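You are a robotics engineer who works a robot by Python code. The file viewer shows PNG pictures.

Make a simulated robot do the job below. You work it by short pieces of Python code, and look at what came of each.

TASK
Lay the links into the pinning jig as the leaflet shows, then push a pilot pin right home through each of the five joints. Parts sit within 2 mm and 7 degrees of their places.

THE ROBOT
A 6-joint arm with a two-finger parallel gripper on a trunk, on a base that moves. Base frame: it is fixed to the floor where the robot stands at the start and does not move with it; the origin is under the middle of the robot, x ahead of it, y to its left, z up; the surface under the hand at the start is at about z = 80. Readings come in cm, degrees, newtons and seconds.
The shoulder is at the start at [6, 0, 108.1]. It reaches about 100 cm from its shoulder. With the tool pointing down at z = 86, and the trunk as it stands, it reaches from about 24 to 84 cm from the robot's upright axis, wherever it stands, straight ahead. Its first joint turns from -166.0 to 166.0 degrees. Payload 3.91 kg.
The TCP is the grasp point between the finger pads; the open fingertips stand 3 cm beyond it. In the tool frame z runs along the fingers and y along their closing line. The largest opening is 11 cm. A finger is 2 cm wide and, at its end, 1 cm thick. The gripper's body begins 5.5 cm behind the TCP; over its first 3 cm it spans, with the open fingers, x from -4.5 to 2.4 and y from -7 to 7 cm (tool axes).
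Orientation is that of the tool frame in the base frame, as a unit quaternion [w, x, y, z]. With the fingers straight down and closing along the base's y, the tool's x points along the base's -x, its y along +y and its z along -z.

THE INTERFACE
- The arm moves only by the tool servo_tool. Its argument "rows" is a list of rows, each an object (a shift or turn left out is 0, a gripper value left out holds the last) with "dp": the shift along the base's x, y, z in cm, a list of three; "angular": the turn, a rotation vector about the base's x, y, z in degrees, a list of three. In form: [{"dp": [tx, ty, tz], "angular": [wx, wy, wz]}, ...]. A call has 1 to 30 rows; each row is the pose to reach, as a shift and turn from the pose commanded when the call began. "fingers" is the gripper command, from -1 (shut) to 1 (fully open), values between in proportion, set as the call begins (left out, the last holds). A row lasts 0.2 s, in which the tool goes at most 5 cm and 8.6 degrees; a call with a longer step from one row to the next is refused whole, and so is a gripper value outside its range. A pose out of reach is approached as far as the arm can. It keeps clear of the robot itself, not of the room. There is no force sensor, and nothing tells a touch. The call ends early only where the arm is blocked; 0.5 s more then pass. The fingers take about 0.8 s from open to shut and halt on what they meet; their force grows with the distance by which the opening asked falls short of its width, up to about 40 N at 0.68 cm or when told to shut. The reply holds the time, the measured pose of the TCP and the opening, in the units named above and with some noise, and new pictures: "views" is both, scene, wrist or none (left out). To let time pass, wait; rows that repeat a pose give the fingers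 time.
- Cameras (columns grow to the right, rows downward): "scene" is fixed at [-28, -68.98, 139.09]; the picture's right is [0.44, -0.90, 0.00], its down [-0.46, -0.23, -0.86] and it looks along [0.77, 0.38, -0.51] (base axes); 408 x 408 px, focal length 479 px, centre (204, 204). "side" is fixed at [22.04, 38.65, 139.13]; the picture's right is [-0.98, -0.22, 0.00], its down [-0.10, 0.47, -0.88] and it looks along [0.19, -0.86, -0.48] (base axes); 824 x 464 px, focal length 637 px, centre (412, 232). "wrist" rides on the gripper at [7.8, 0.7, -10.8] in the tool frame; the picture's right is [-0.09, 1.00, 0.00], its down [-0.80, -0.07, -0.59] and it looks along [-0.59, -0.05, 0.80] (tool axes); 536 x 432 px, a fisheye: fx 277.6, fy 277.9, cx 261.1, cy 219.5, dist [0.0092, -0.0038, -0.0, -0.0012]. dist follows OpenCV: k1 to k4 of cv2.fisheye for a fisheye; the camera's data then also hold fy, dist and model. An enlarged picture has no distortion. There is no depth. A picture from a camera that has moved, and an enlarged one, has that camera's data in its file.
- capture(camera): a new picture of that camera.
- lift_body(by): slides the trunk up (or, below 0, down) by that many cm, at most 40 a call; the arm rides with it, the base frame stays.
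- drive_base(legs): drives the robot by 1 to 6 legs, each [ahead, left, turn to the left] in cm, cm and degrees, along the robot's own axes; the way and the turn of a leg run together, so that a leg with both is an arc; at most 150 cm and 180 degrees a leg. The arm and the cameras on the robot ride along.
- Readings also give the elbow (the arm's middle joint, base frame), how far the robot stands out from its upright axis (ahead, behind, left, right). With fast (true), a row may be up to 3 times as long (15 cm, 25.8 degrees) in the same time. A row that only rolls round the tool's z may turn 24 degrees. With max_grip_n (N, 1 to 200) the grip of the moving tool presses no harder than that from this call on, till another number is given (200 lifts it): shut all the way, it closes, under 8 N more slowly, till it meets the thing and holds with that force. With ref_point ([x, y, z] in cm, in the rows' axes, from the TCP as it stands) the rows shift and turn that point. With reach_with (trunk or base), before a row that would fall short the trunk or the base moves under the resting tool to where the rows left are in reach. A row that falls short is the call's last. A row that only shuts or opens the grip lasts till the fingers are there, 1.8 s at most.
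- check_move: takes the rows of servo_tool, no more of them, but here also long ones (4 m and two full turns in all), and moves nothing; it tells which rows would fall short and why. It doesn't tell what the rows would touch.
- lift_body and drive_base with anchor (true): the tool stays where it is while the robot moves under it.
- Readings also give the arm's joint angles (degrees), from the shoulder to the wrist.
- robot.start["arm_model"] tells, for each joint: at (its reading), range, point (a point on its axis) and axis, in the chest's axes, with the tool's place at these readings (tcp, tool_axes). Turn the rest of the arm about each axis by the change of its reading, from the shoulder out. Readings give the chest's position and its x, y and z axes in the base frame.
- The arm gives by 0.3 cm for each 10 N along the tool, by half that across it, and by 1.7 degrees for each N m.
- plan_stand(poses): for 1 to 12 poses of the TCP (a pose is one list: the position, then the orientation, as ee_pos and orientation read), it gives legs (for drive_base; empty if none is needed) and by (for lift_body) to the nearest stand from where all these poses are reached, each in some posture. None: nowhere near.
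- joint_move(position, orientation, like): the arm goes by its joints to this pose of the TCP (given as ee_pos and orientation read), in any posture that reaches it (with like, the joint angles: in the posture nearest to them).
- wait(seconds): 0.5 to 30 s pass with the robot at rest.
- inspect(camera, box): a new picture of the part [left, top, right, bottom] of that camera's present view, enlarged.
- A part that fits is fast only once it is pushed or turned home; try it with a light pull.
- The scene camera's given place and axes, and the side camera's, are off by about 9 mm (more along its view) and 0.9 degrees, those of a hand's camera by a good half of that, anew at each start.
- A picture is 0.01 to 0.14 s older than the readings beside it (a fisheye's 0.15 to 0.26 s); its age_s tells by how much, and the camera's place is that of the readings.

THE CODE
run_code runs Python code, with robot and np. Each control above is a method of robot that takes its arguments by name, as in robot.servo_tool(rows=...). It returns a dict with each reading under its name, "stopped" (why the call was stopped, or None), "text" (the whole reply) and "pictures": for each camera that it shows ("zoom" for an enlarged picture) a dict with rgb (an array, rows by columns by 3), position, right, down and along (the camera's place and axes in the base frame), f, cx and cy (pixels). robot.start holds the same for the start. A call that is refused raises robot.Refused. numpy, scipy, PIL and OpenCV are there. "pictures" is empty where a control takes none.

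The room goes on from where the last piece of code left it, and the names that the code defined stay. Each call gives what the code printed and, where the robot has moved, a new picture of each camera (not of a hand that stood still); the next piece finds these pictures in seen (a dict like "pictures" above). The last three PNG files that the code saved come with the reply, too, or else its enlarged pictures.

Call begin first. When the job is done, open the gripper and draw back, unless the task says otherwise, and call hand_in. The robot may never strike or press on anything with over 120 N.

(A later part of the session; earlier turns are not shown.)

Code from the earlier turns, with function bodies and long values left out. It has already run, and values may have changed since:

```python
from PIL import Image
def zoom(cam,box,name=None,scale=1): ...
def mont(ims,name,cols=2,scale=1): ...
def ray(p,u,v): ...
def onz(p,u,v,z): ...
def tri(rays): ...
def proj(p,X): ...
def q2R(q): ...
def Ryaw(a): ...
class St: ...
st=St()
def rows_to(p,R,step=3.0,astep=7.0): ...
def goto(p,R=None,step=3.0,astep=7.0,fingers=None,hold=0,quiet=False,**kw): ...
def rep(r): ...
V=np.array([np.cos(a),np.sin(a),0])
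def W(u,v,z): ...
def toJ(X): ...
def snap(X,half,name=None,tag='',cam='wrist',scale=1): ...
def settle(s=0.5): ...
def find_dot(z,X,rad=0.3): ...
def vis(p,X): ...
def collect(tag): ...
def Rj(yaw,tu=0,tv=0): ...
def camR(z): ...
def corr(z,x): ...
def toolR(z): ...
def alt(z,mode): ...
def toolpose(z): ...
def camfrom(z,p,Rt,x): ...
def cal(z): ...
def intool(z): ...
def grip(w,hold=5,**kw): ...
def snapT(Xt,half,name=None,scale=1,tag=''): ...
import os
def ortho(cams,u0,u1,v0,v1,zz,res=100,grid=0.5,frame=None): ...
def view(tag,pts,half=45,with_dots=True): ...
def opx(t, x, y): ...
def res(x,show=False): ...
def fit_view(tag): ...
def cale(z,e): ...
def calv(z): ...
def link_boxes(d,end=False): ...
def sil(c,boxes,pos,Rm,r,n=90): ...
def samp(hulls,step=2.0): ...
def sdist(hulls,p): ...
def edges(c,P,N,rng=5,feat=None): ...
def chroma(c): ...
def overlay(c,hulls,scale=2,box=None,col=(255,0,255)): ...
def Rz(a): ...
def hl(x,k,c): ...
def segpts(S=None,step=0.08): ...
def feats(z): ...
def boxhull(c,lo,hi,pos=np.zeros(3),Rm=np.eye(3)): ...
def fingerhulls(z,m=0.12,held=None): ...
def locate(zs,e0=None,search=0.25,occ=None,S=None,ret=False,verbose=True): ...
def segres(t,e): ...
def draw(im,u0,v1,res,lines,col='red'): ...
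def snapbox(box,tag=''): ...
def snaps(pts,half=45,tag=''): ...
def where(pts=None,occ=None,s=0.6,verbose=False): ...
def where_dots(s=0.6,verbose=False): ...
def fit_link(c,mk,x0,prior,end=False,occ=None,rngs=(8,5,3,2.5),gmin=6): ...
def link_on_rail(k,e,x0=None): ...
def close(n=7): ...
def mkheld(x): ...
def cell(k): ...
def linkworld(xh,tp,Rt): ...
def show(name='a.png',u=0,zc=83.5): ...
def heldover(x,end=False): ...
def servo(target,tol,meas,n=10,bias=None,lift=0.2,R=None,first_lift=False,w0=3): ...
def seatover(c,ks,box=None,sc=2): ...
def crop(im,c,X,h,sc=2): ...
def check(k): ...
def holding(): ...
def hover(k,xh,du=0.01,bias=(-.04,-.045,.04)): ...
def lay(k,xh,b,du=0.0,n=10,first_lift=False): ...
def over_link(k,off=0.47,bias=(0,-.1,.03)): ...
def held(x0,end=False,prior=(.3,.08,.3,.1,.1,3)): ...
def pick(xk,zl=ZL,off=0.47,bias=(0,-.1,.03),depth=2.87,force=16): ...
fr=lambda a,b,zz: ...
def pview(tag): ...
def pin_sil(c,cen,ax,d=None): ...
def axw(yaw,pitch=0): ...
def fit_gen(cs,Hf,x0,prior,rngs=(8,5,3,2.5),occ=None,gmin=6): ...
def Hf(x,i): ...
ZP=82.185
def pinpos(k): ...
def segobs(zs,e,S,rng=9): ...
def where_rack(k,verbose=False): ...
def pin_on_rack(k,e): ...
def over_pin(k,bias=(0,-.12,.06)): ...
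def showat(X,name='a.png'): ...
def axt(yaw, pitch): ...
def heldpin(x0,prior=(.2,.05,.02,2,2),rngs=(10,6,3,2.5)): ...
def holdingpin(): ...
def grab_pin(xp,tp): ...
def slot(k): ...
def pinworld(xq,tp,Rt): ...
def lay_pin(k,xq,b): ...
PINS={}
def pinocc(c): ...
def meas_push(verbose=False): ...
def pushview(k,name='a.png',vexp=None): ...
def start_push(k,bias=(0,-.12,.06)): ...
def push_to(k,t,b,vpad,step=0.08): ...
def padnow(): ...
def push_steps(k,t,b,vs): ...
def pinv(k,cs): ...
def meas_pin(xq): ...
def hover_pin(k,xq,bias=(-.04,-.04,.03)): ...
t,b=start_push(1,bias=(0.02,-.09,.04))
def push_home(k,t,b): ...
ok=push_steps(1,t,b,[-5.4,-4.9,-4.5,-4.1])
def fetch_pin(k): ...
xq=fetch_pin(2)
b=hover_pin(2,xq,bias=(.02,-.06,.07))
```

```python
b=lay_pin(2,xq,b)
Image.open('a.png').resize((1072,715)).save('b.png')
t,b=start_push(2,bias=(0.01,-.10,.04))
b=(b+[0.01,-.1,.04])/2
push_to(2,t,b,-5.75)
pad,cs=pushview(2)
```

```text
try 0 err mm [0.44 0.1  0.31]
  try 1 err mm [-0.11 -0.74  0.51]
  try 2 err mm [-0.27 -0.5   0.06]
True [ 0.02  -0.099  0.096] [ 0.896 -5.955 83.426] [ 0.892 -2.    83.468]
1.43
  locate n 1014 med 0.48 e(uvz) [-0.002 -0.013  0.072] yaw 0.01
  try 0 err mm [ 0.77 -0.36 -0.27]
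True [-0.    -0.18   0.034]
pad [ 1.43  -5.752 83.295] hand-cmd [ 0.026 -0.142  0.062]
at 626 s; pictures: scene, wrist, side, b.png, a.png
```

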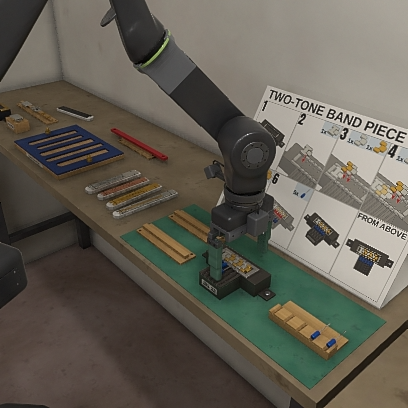

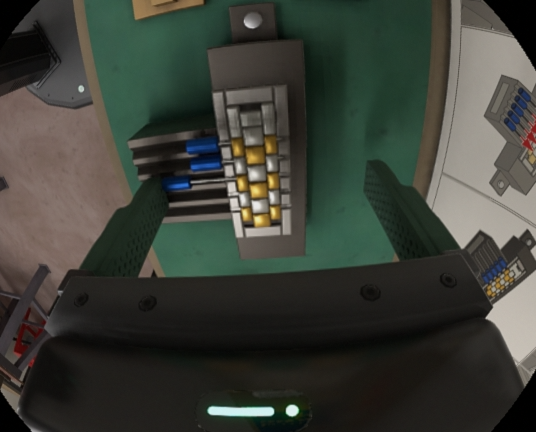

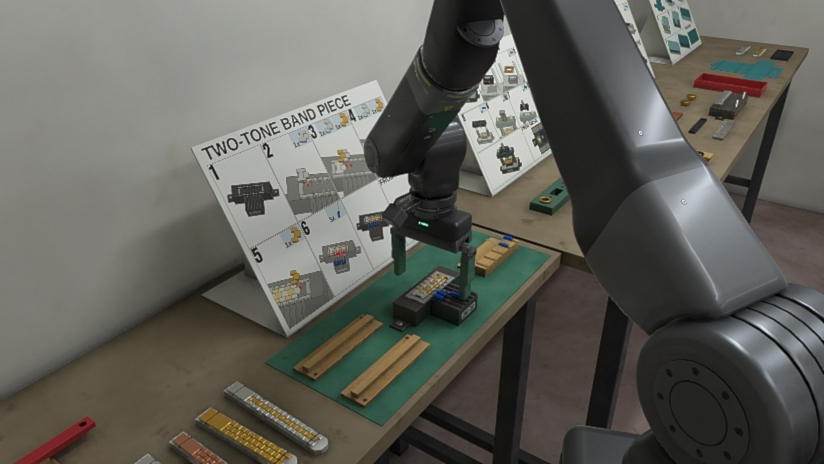

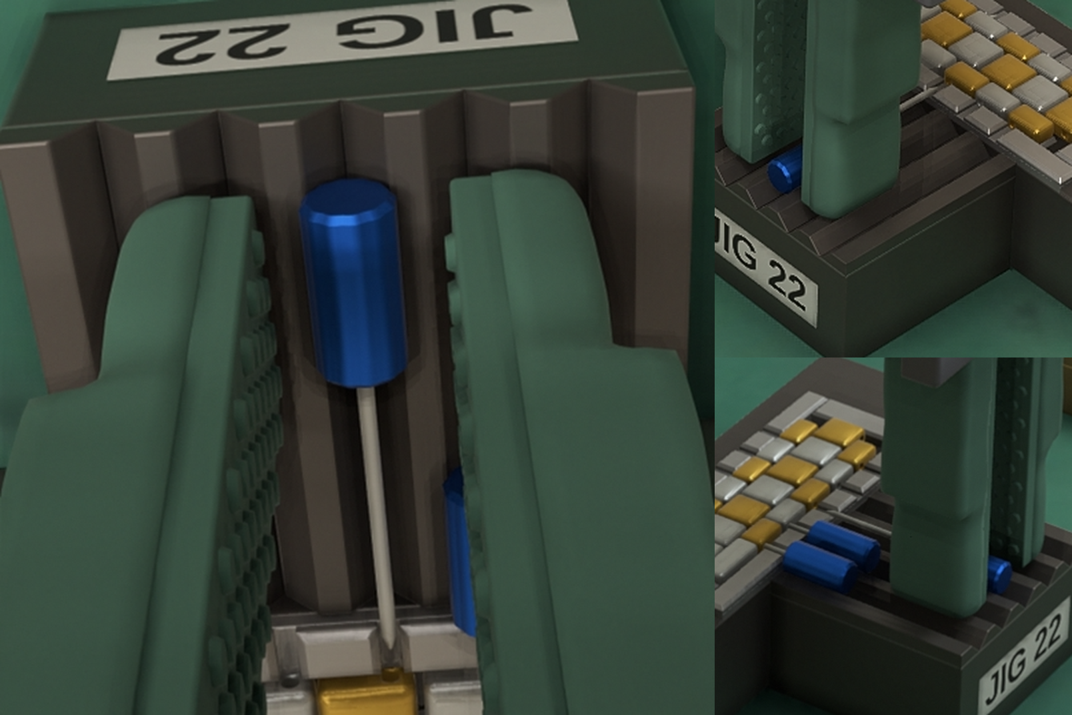

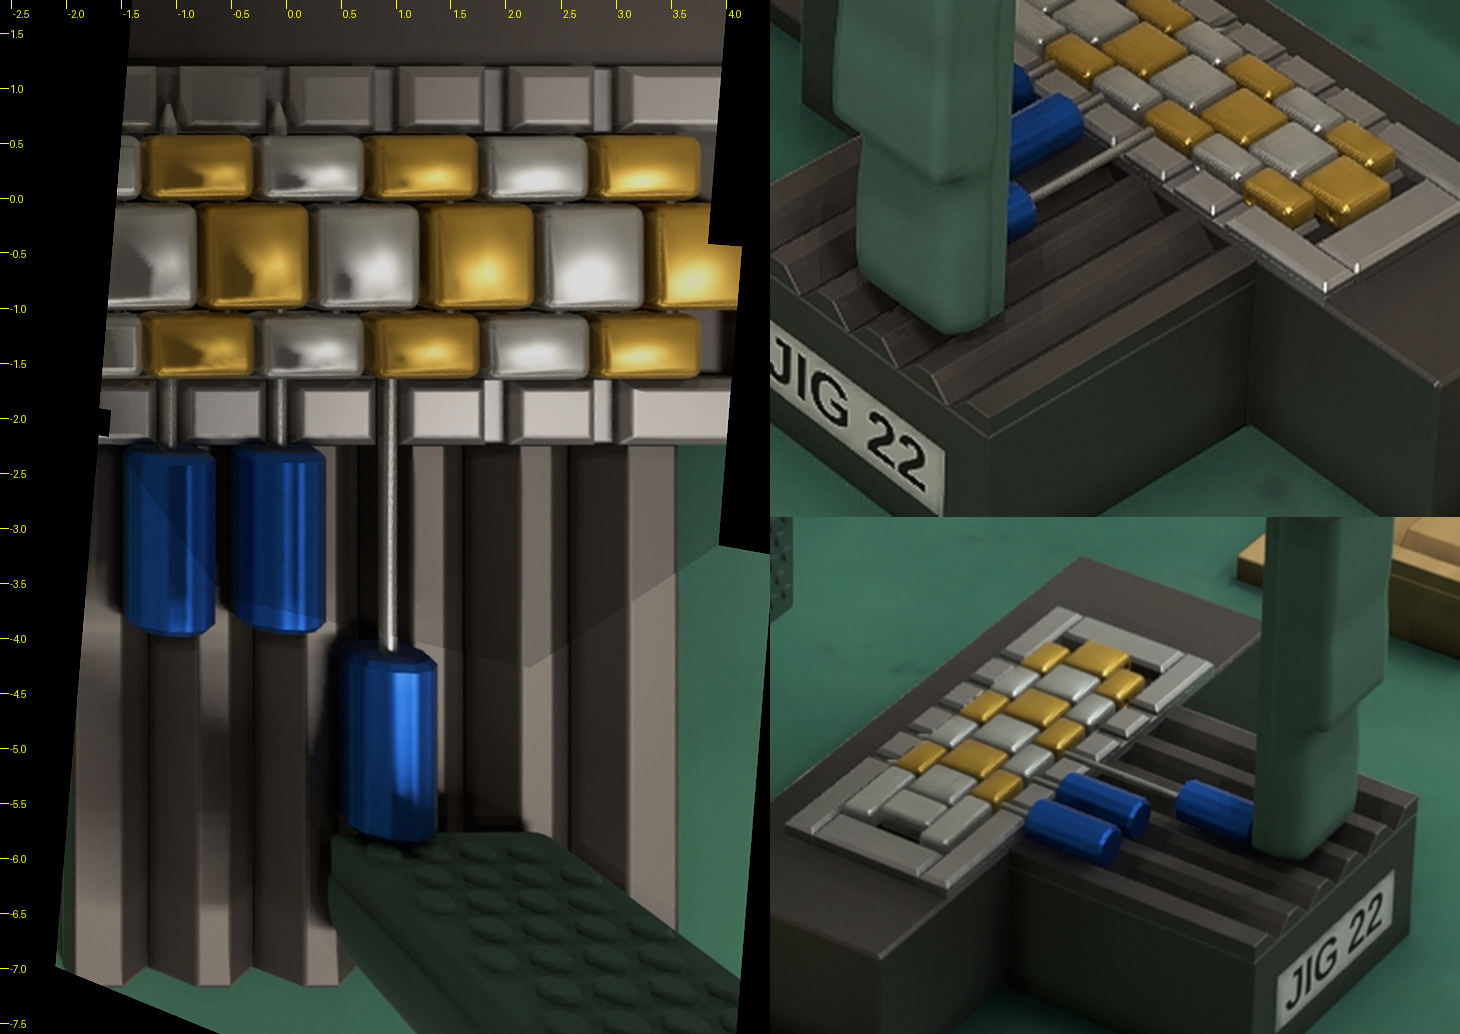

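```python
b=np.array([0.01,-.14,.05])
ok=push_steps(2,t,b,[-5.4,-4.9,-4.5,-4.1])
if ok: pad,cs=push_home(2,t,b)
else: pushview(2)
```

```text
aim -5.4 pad [ 1.429 -5.403 83.248] lag mm 0.03
aim -4.9 pad [ 1.417 -4.92  83.311] lag mm 0.2
aim -4.5 pad [ 1.336 -4.476 83.298] lag mm -0.24
aim -4.1 pad [ 1.37  -4.113 83.239] lag mm 0.13
home: pad [ 1.365 -3.85  83.257]
pad [ 1.459 -4.343 83.25 ] hand-cmd [ 0.061 -0.165  0.033]
handle front -2.3054745118228688
at 639 s; pictures: scene, wrist, side, a.png
```

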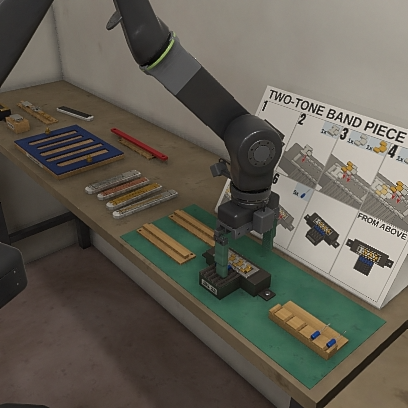

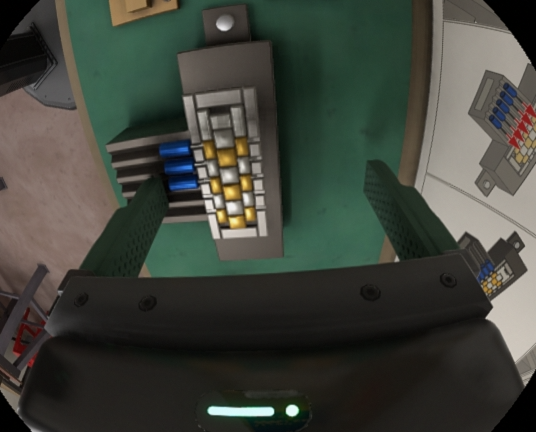

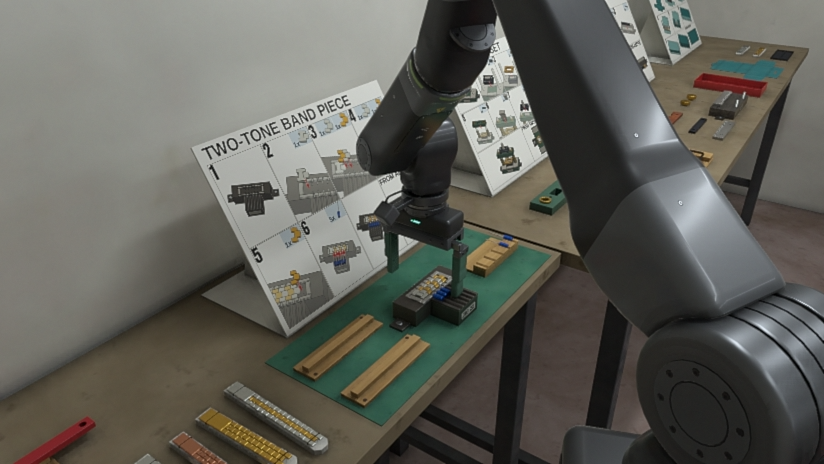

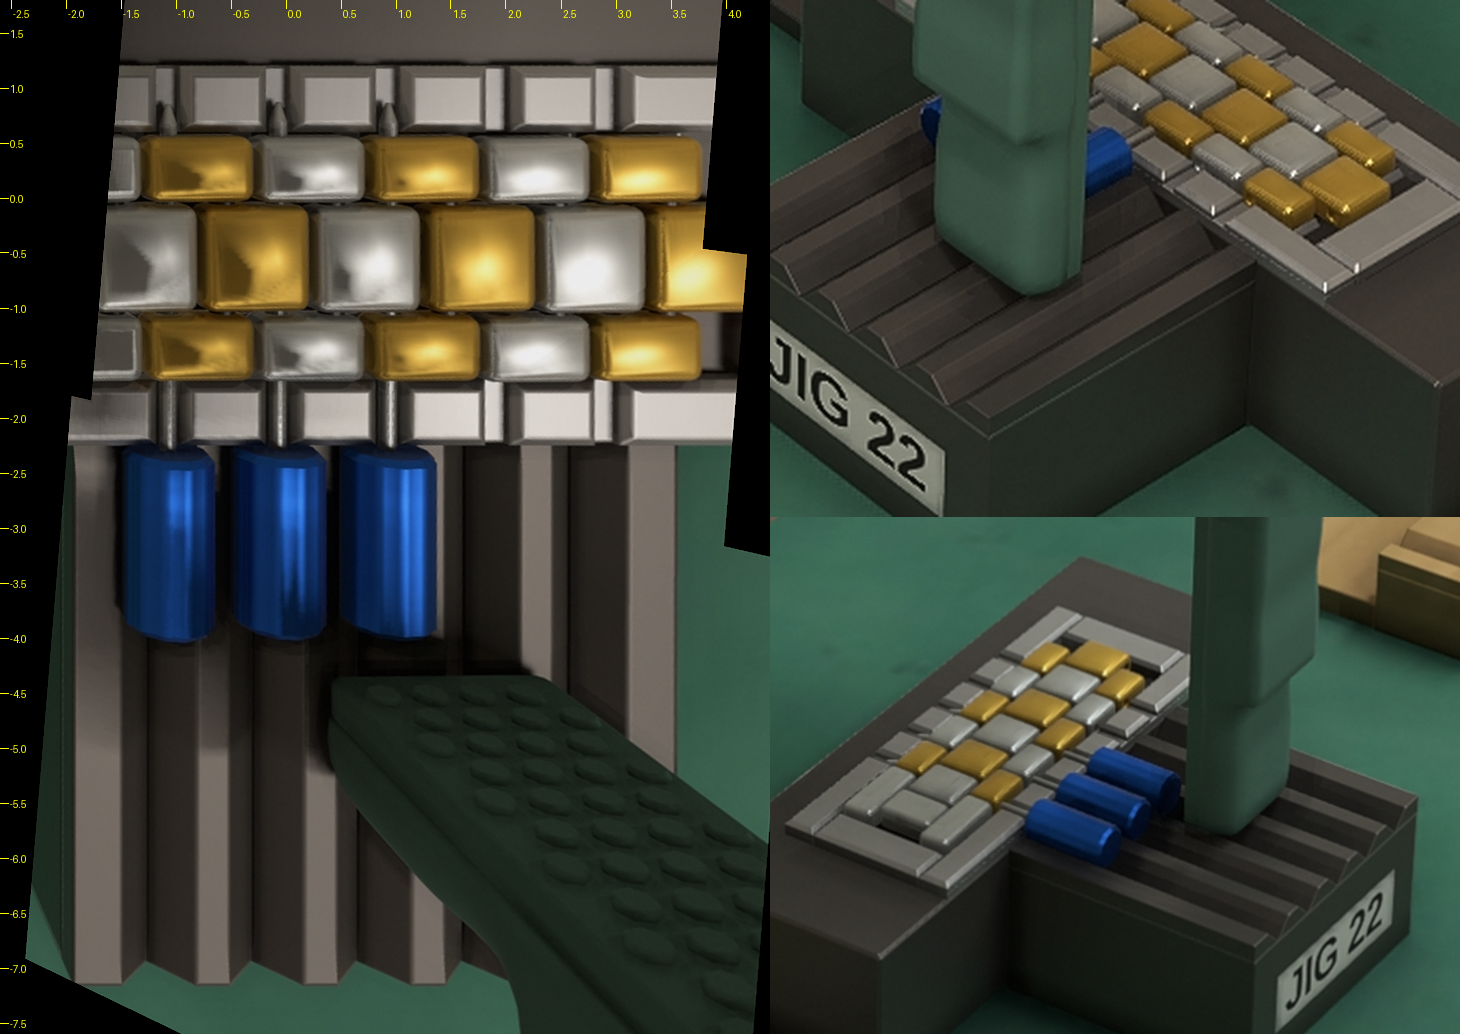

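```python
xq=fetch_pin(3)
b=hover_pin(3,xq,bias=(.02,-.09,.08))
os.remove('b.png')
```

```text
locate n 404 med 0.46 e(uvz) [-0.01   0.07   0.072] yaw 0.09
hand [20.745 -2.527 86.091] pin [20.767 -2.825  0.002] 0.47573780496044427 expected [20.755 -2.827 82.185]
  try 0 err mm [-0.9  -0.05  0.67]
  try 1 err mm [-0.42  0.19  0.29]
True [-0.04  -0.002  0.115]
width 0.66
[0.219 0.    2.899 0.    0.   ] [0.228 0.002 2.897 0.06  0.634] 0.46347302092641146
[0.228 0.002 2.896 0.07  0.513] 0.457113828077469 0.66
  try 0 err mm [-1.2   1.67 -0.01]
  try 1 err mm [-0.66  0.99 -0.25]
  try 2 err mm [0.05 0.16 0.15]
True [-0.035 -0.006  0.076] [ 1.921 -5.889 83.815] [ 1.931 -1.934 83.852]
at 676 s; pictures: scene, wrist, side, c.png, a.png
```

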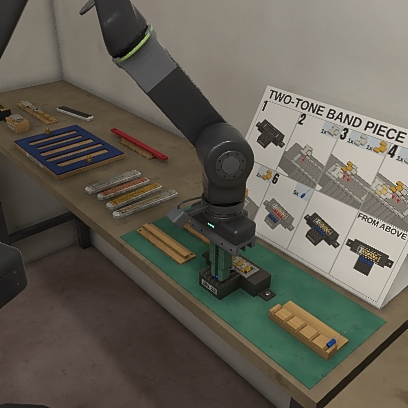

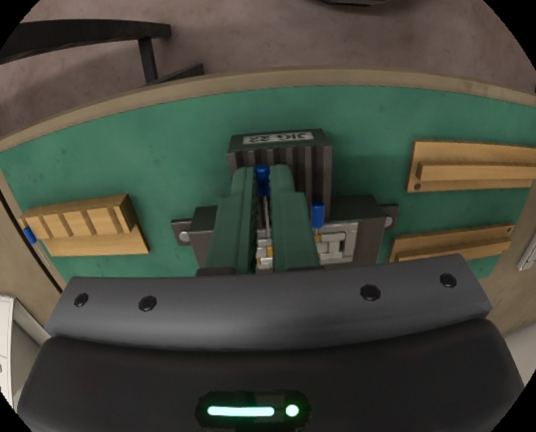

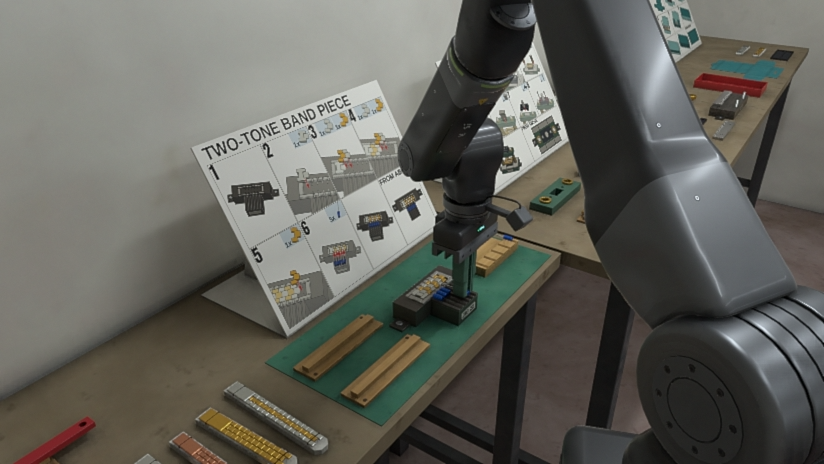

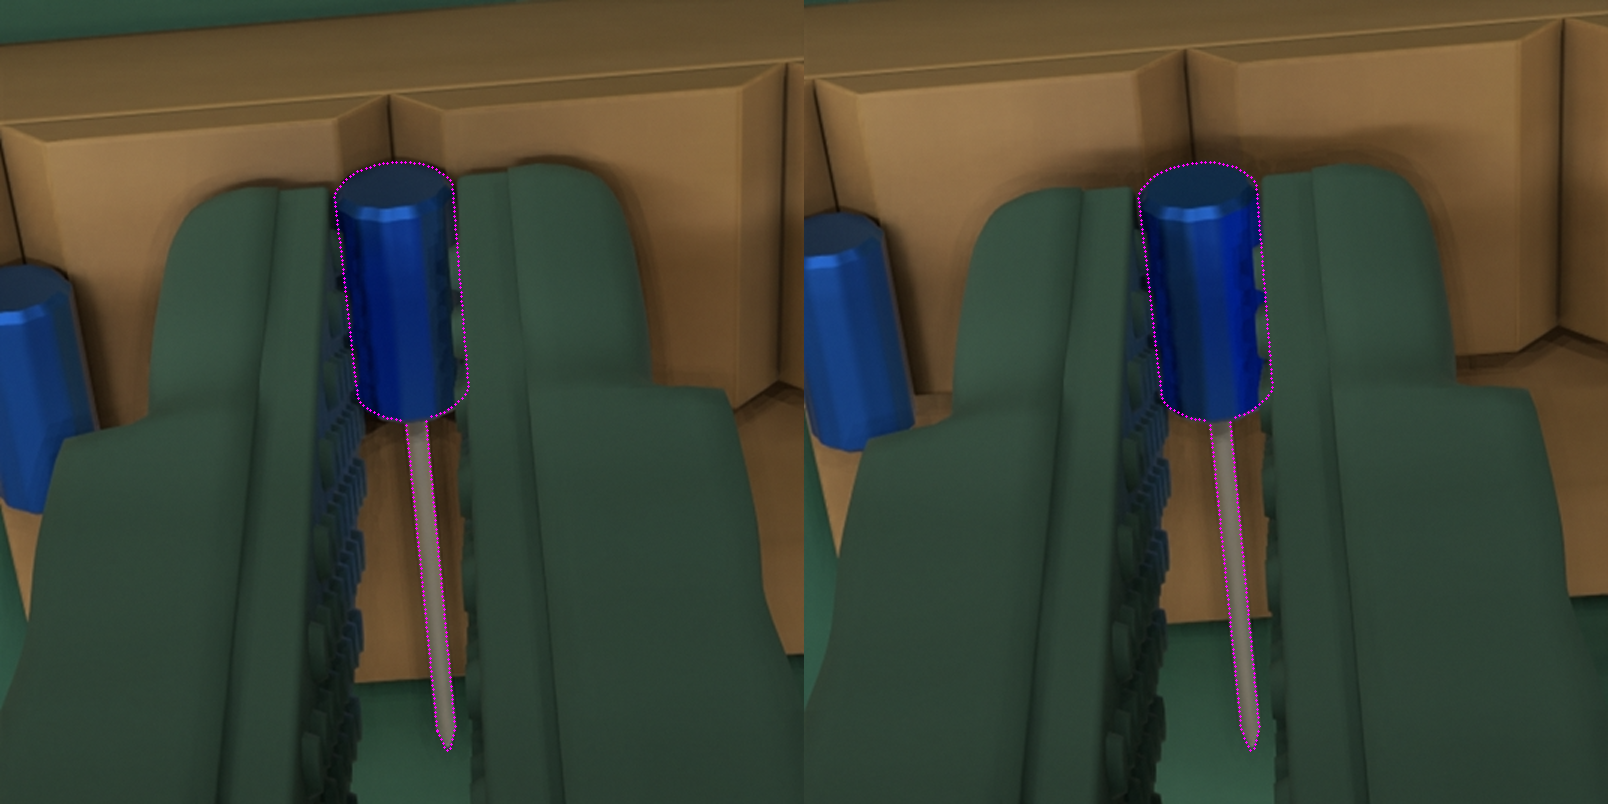

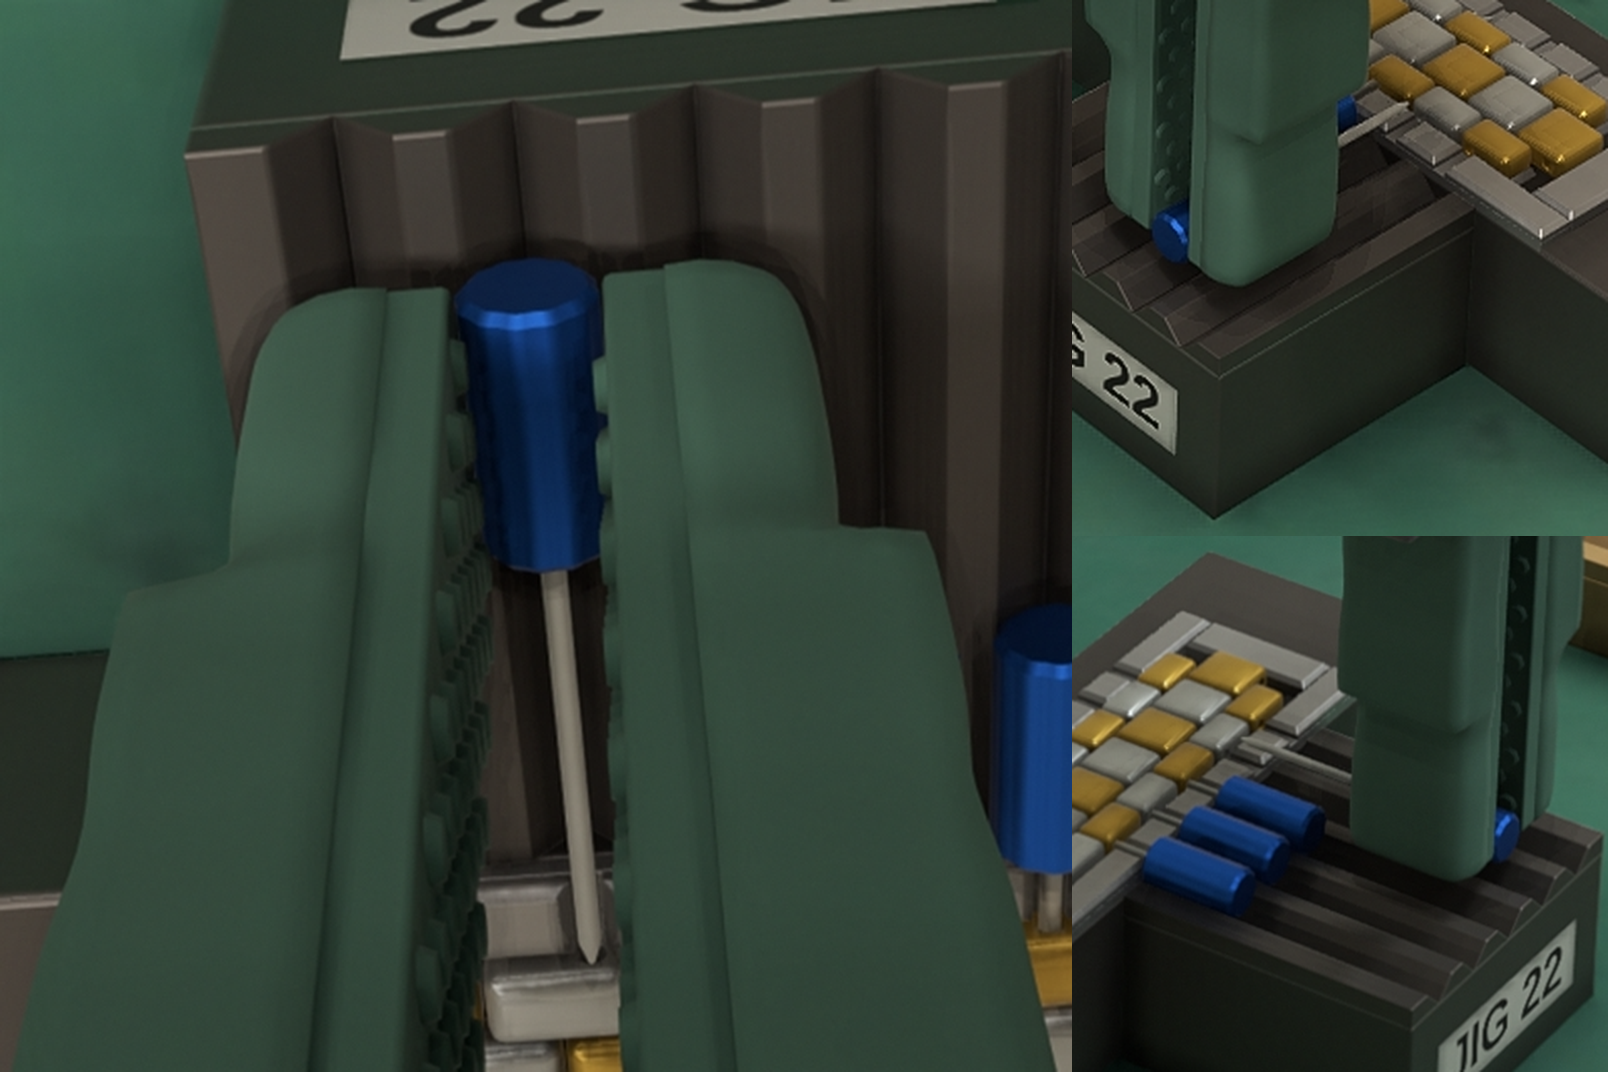

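```python
b=lay_pin(3,xq,[-.055,.03,.075])
Image.open('a.png').resize((1072,715)).save('b.png')
t,b=start_push(3,bias=(-0.02,-.05,.05))
push_to(3,t,b,-5.75)
pad,cs=pushview(3)
```

```text
try 0 err mm [0.05 0.01 0.53]
  try 1 err mm [ 0.14 -1.16  0.04]
  try 2 err mm [ 0.47  0.38 -0.01]
  try 3 err mm [-0.02 -0.92  0.4 ]
True [-0.041 -0.007  0.1  ] [ 1.913 -5.997 83.46 ] [ 1.926 -2.043 83.496]
1.49
  locate n 890 med 0.5 e(uvz) [-0.094 -0.024  0.014] yaw 0.03
  try 0 err mm [ 0.3  -0.16 -0.17]
True [-0.042 -0.046  0.004]
pad [ 2.385 -5.752 83.305] hand-cmd [-0.051 -0.051  0.009]
at 698 s; pictures: scene, wrist, side, b.png, a.png
```

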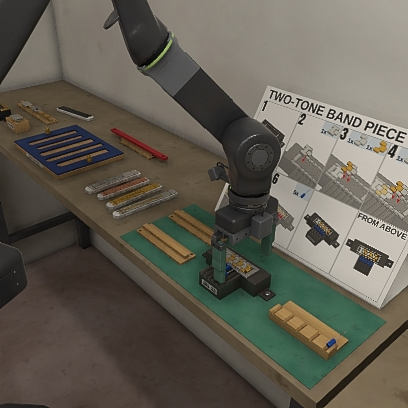

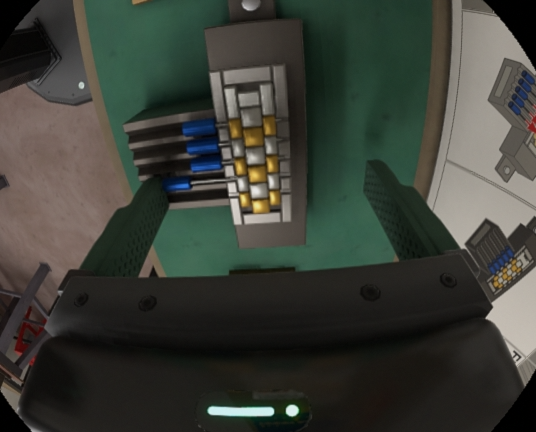

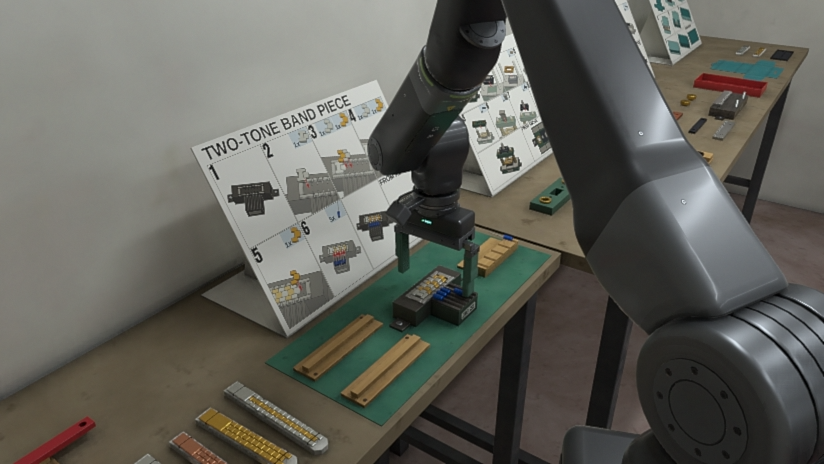

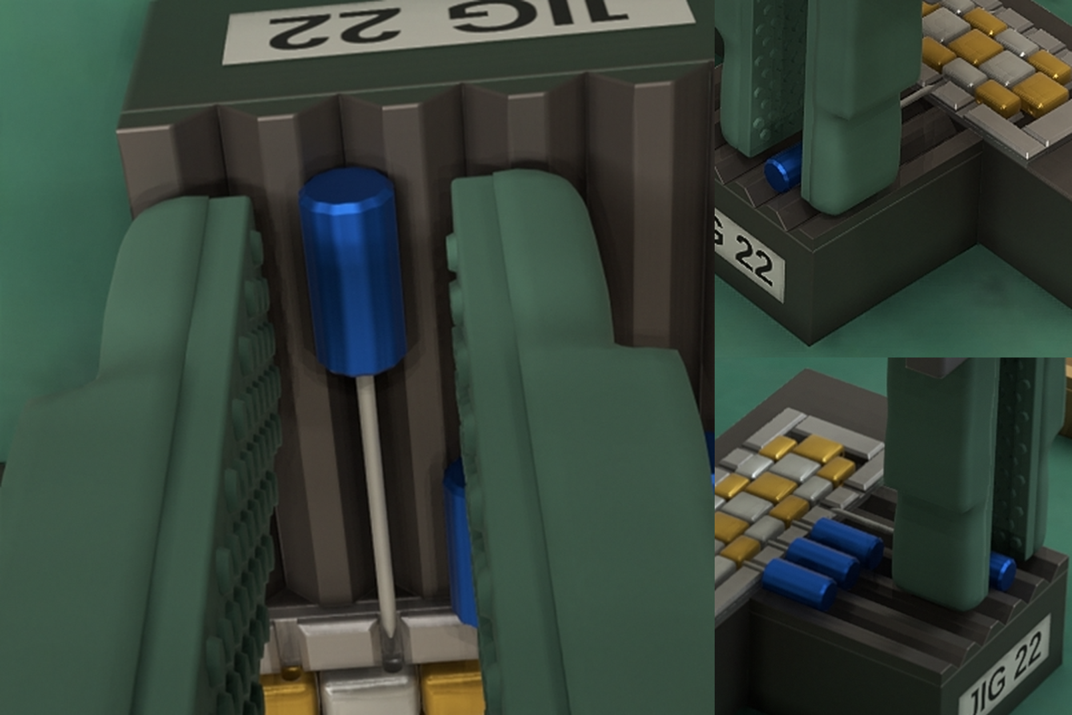

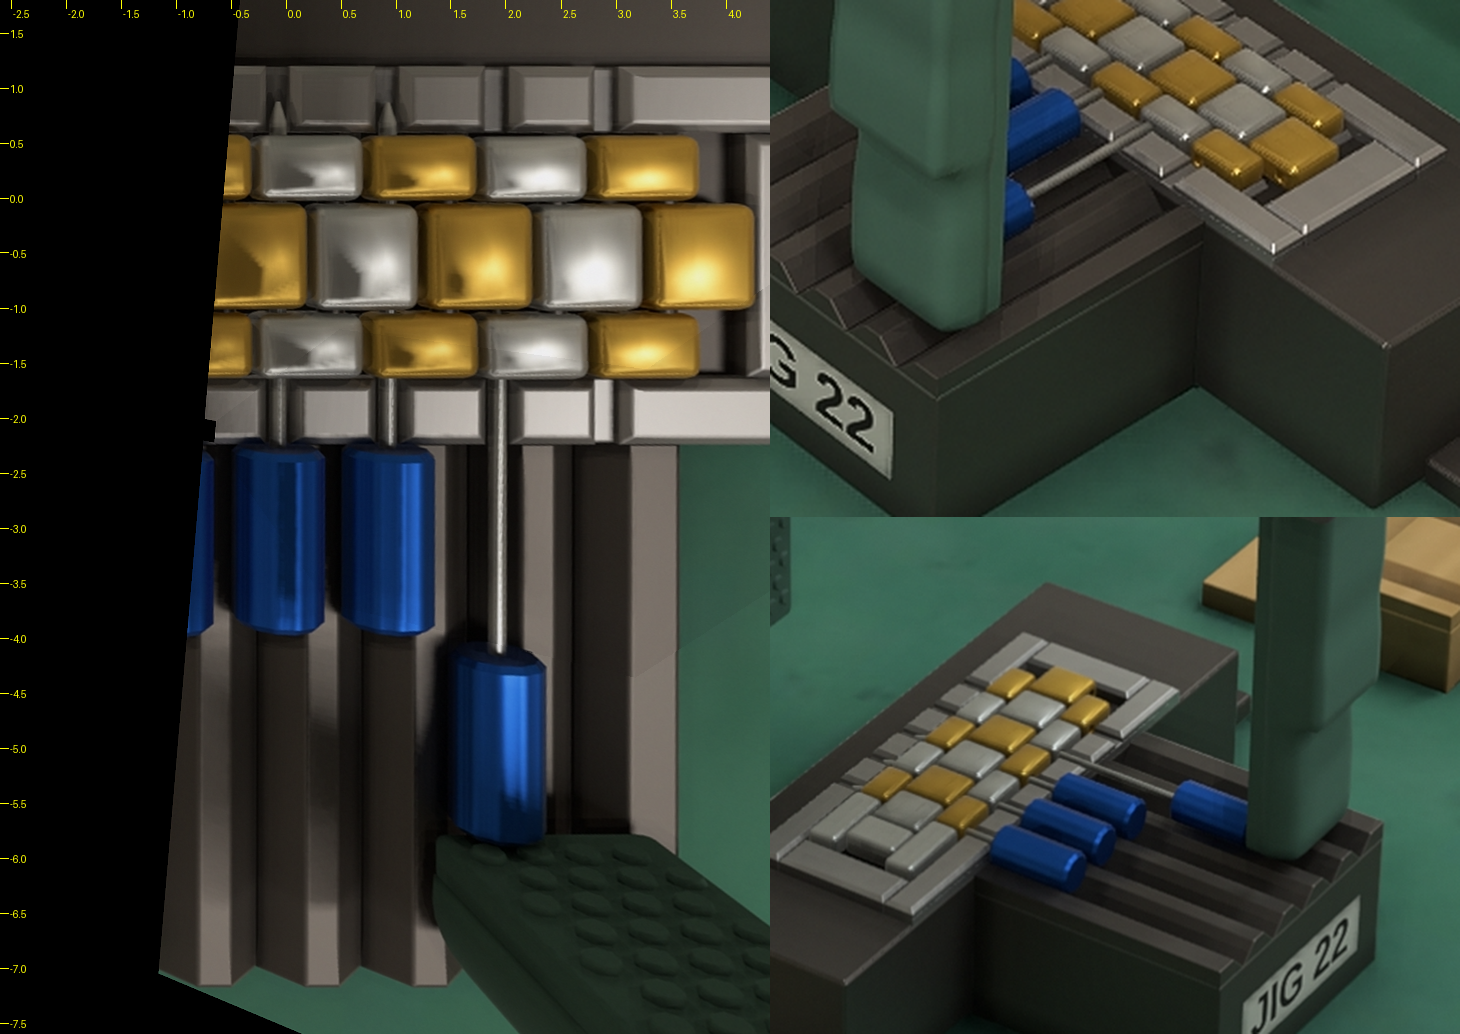

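```python
b=np.array([-0.04,-.05,.025])
ok=push_steps(3,t,b,[-5.4,-4.9,-4.5,-4.1])
if ok: pad,cs=push_home(3,t,b)
else: pushview(3)
```

```text
aim -5.4 pad [ 2.463 -5.447 83.347] lag mm 0.47
aim -4.9 pad [ 2.447 -4.98  83.287] lag mm 0.8
aim -4.5 pad [ 2.369 -4.528 83.321] lag mm 0.28
aim -4.1 pad [ 2.374 -4.214 83.354] lag mm 1.14
home: pad [ 2.373 -3.859 83.294]
pad [ 2.401 -4.358 83.321] hand-cmd [-0.039 -0.09   0.053]
handle front -2.295728009412135
at 712 s; pictures: scene, wrist, side, a.png
```

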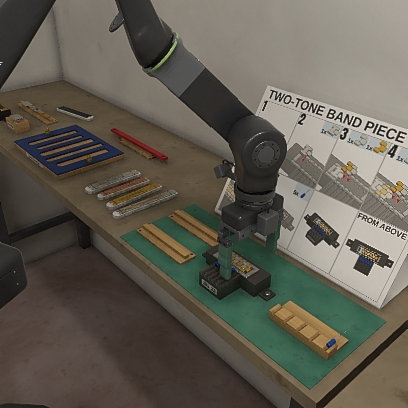

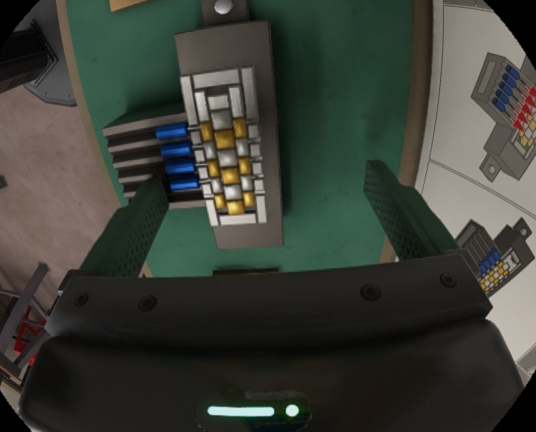

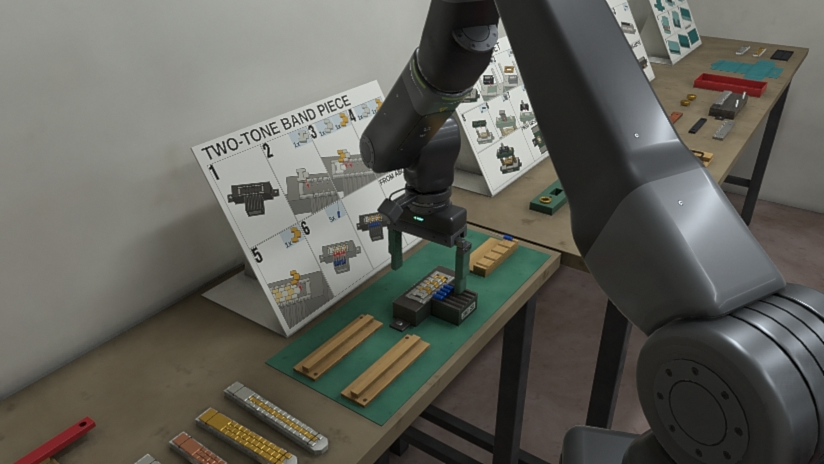

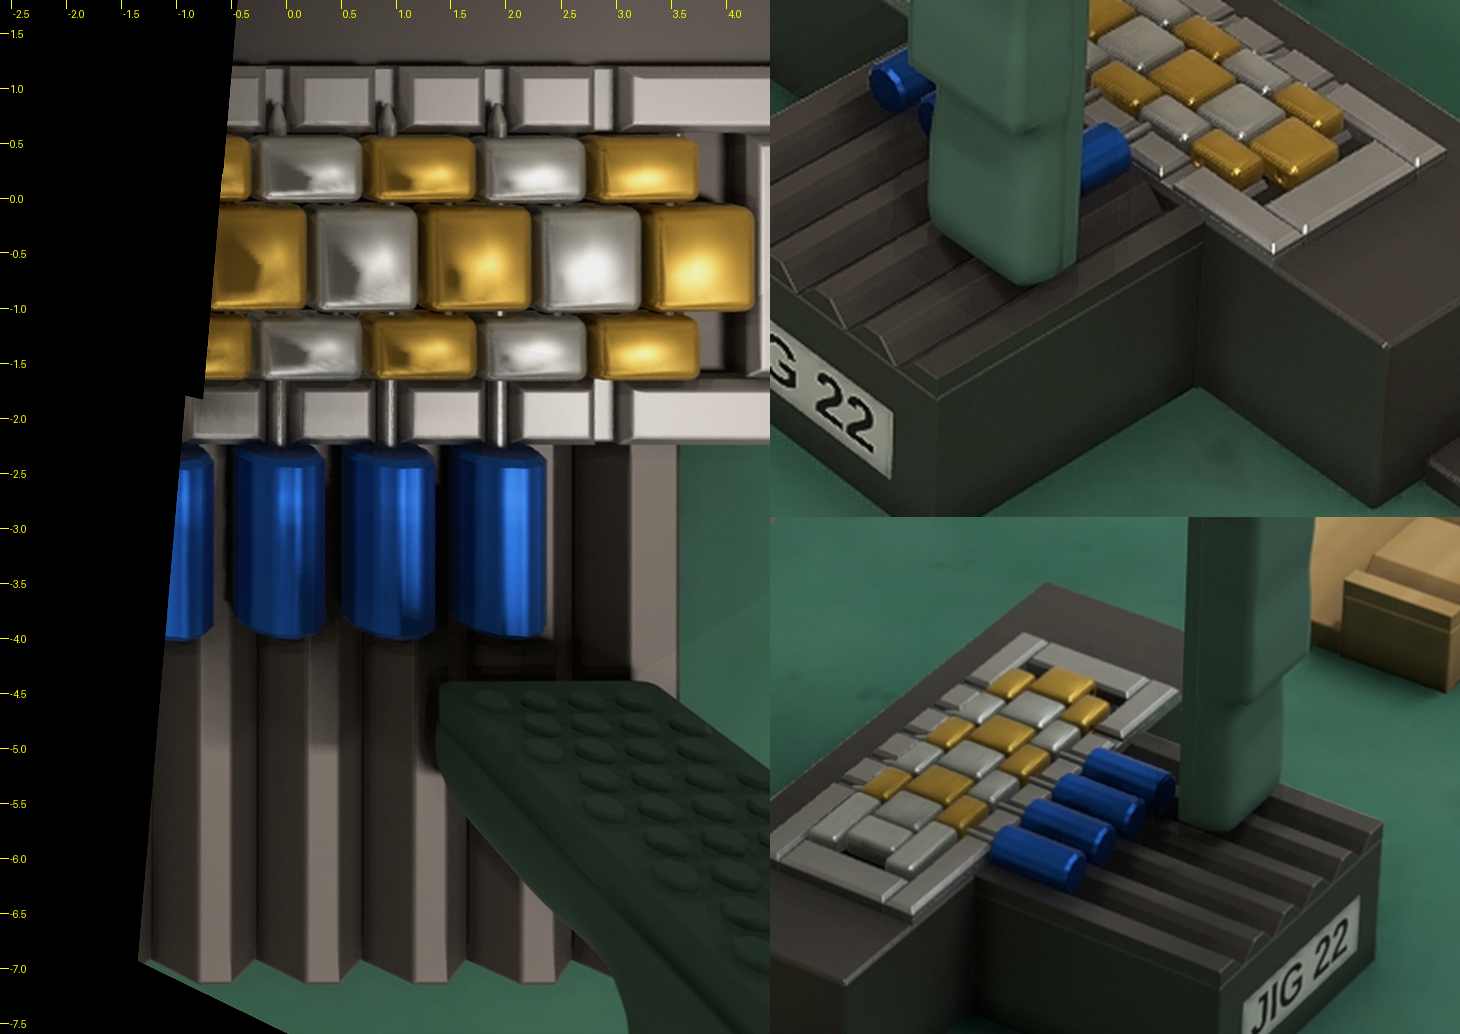

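```python
xq=fetch_pin(4)
b=hover_pin(4,xq,bias=(-.03,-.02,.08))
os.remove('b.png')
```

```text
locate n 450 med 0.46 e(uvz) [-0.086  0.105  0.077] yaw 0.07
hand [23.359 -2.18  86.097] pin [23.344 -2.308 -0.004] 0.4620517050649954 expected [23.351 -2.307 82.185]
  try 0 err mm [-0.24 -0.5  -0.3 ]
True [ 0.001 -0.108  0.079]
width 0.68
[0.15 0.   2.84 0.   0.  ] [ 0.146  0.002  2.838 -0.029  0.088] 0.48170641458144975
[0.146 0.003 2.837 0.053 0.218] 0.4715295062968578 0.68
  try 0 err mm [-0.87 -1.83  0.05]
  try 1 err mm [ 0.36  0.38 -0.62]
True [-0.05  -0.071  0.066] [ 2.958 -5.867 83.738] [ 2.956 -1.912 83.755]
at 745 s; pictures: scene, wrist, side, c.png, a.png
```

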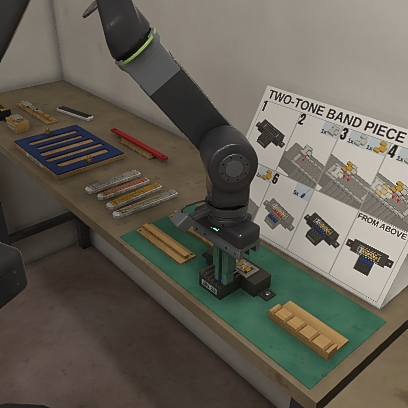

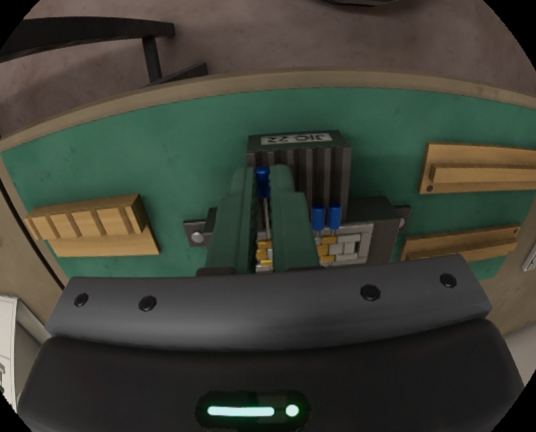

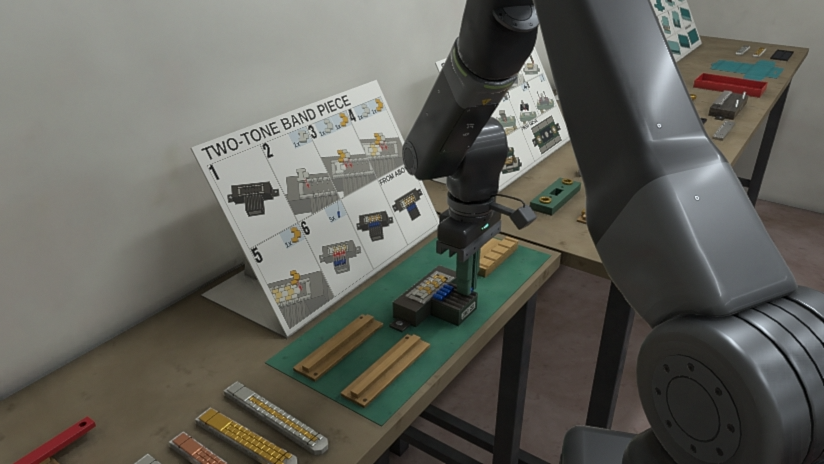

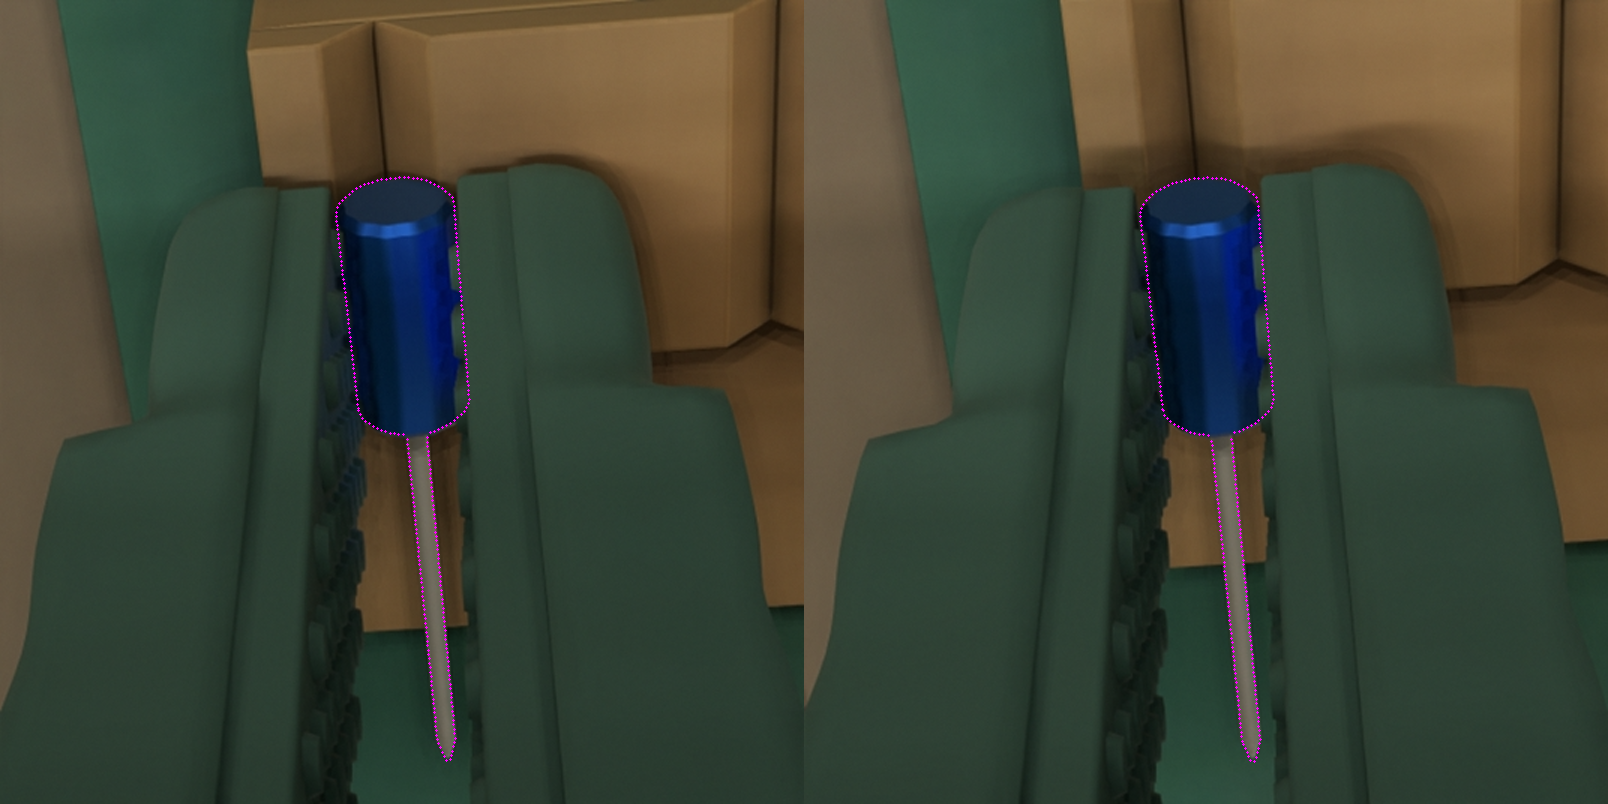

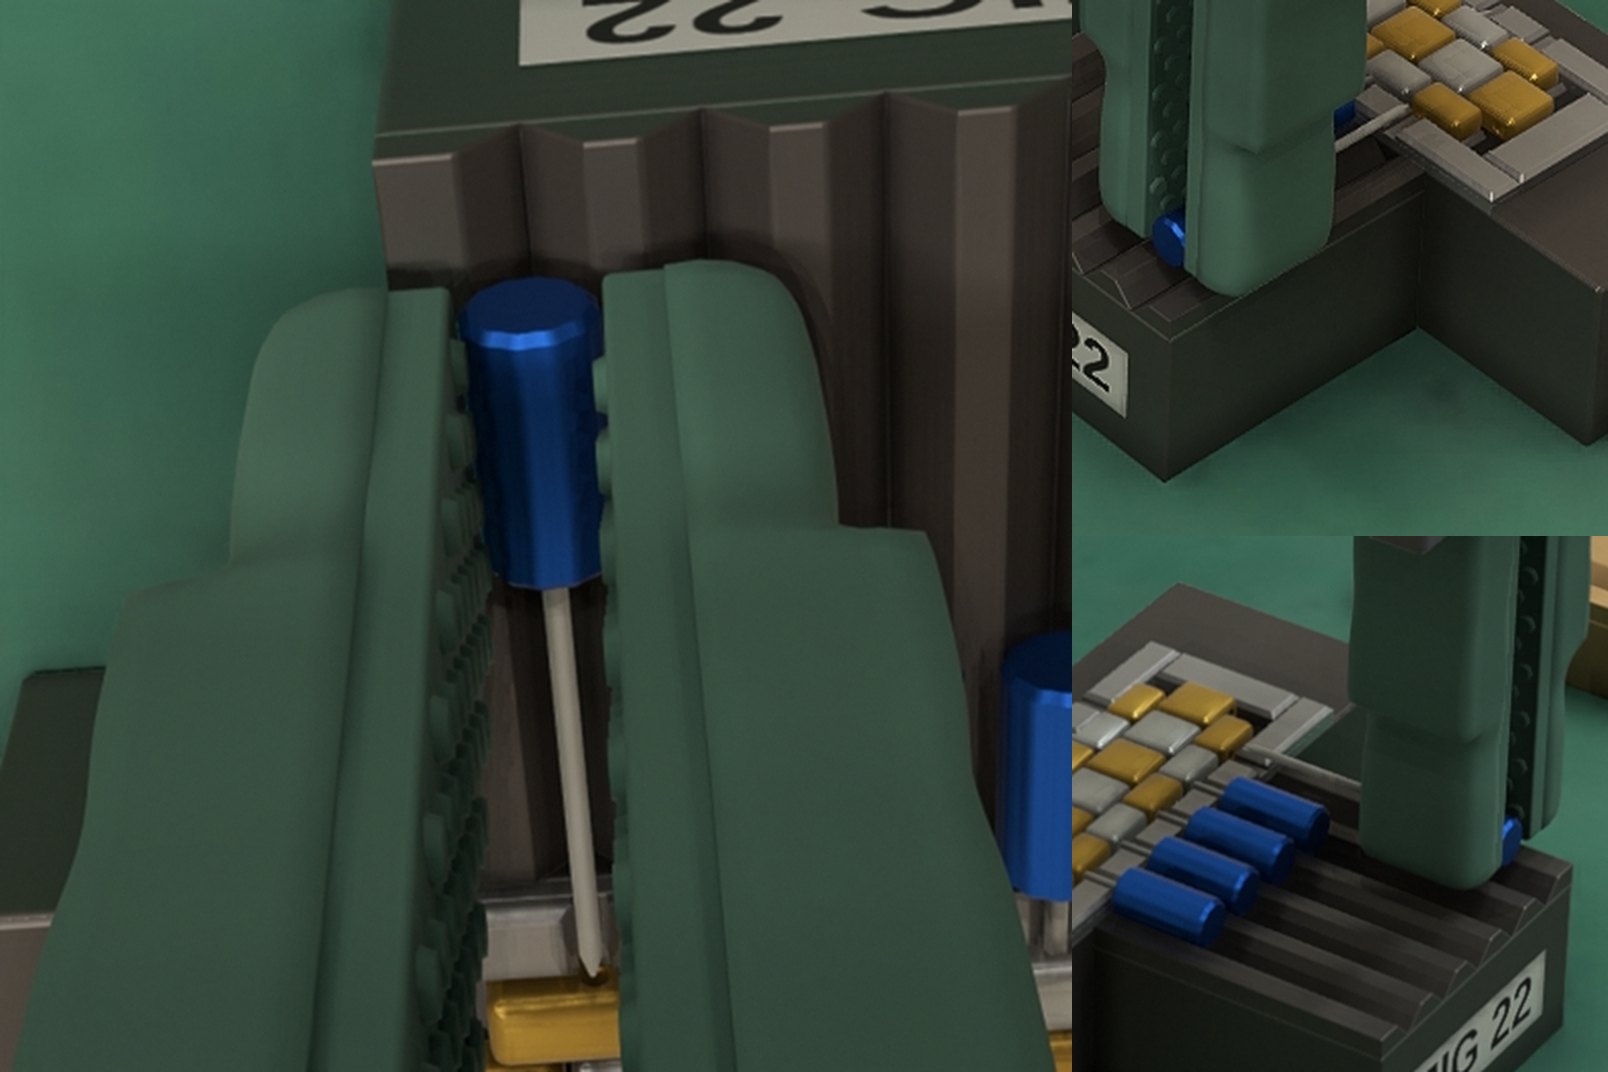

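```python
b=lay_pin(4,xq,[-.05,-.08,.065])
Image.open('a.png').resize((1072,715)).save('b.png')
t,b=start_push(4,bias=(-0.02,-.09,.06))
b=(b+[-.02,-.09,.06])/2
push_to(4,t,b,-5.75)
pad,cs=pushview(4)
```

```text
try 0 err mm [ 0.56 -1.23  0.8 ]
  try 1 err mm [ 0.41 -0.96  0.74]
  try 2 err mm [0.19 0.8  0.16]
True [-0.017 -0.129  0.113] [ 2.938 -5.825 83.436] [ 2.942 -1.87  83.457]
1.5
  locate n 844 med 0.51 e(uvz) [-0.036  0.032 -0.065] yaw 0.01
  try 0 err mm [-0.1   0.14  0.12]
True [-0.032 -0.119  0.052]
pad [ 3.363 -5.699 83.26 ] hand-cmd [-0.056 -0.062  0.042]
at 765 s; pictures: scene, wrist, side, b.png, a.png
```

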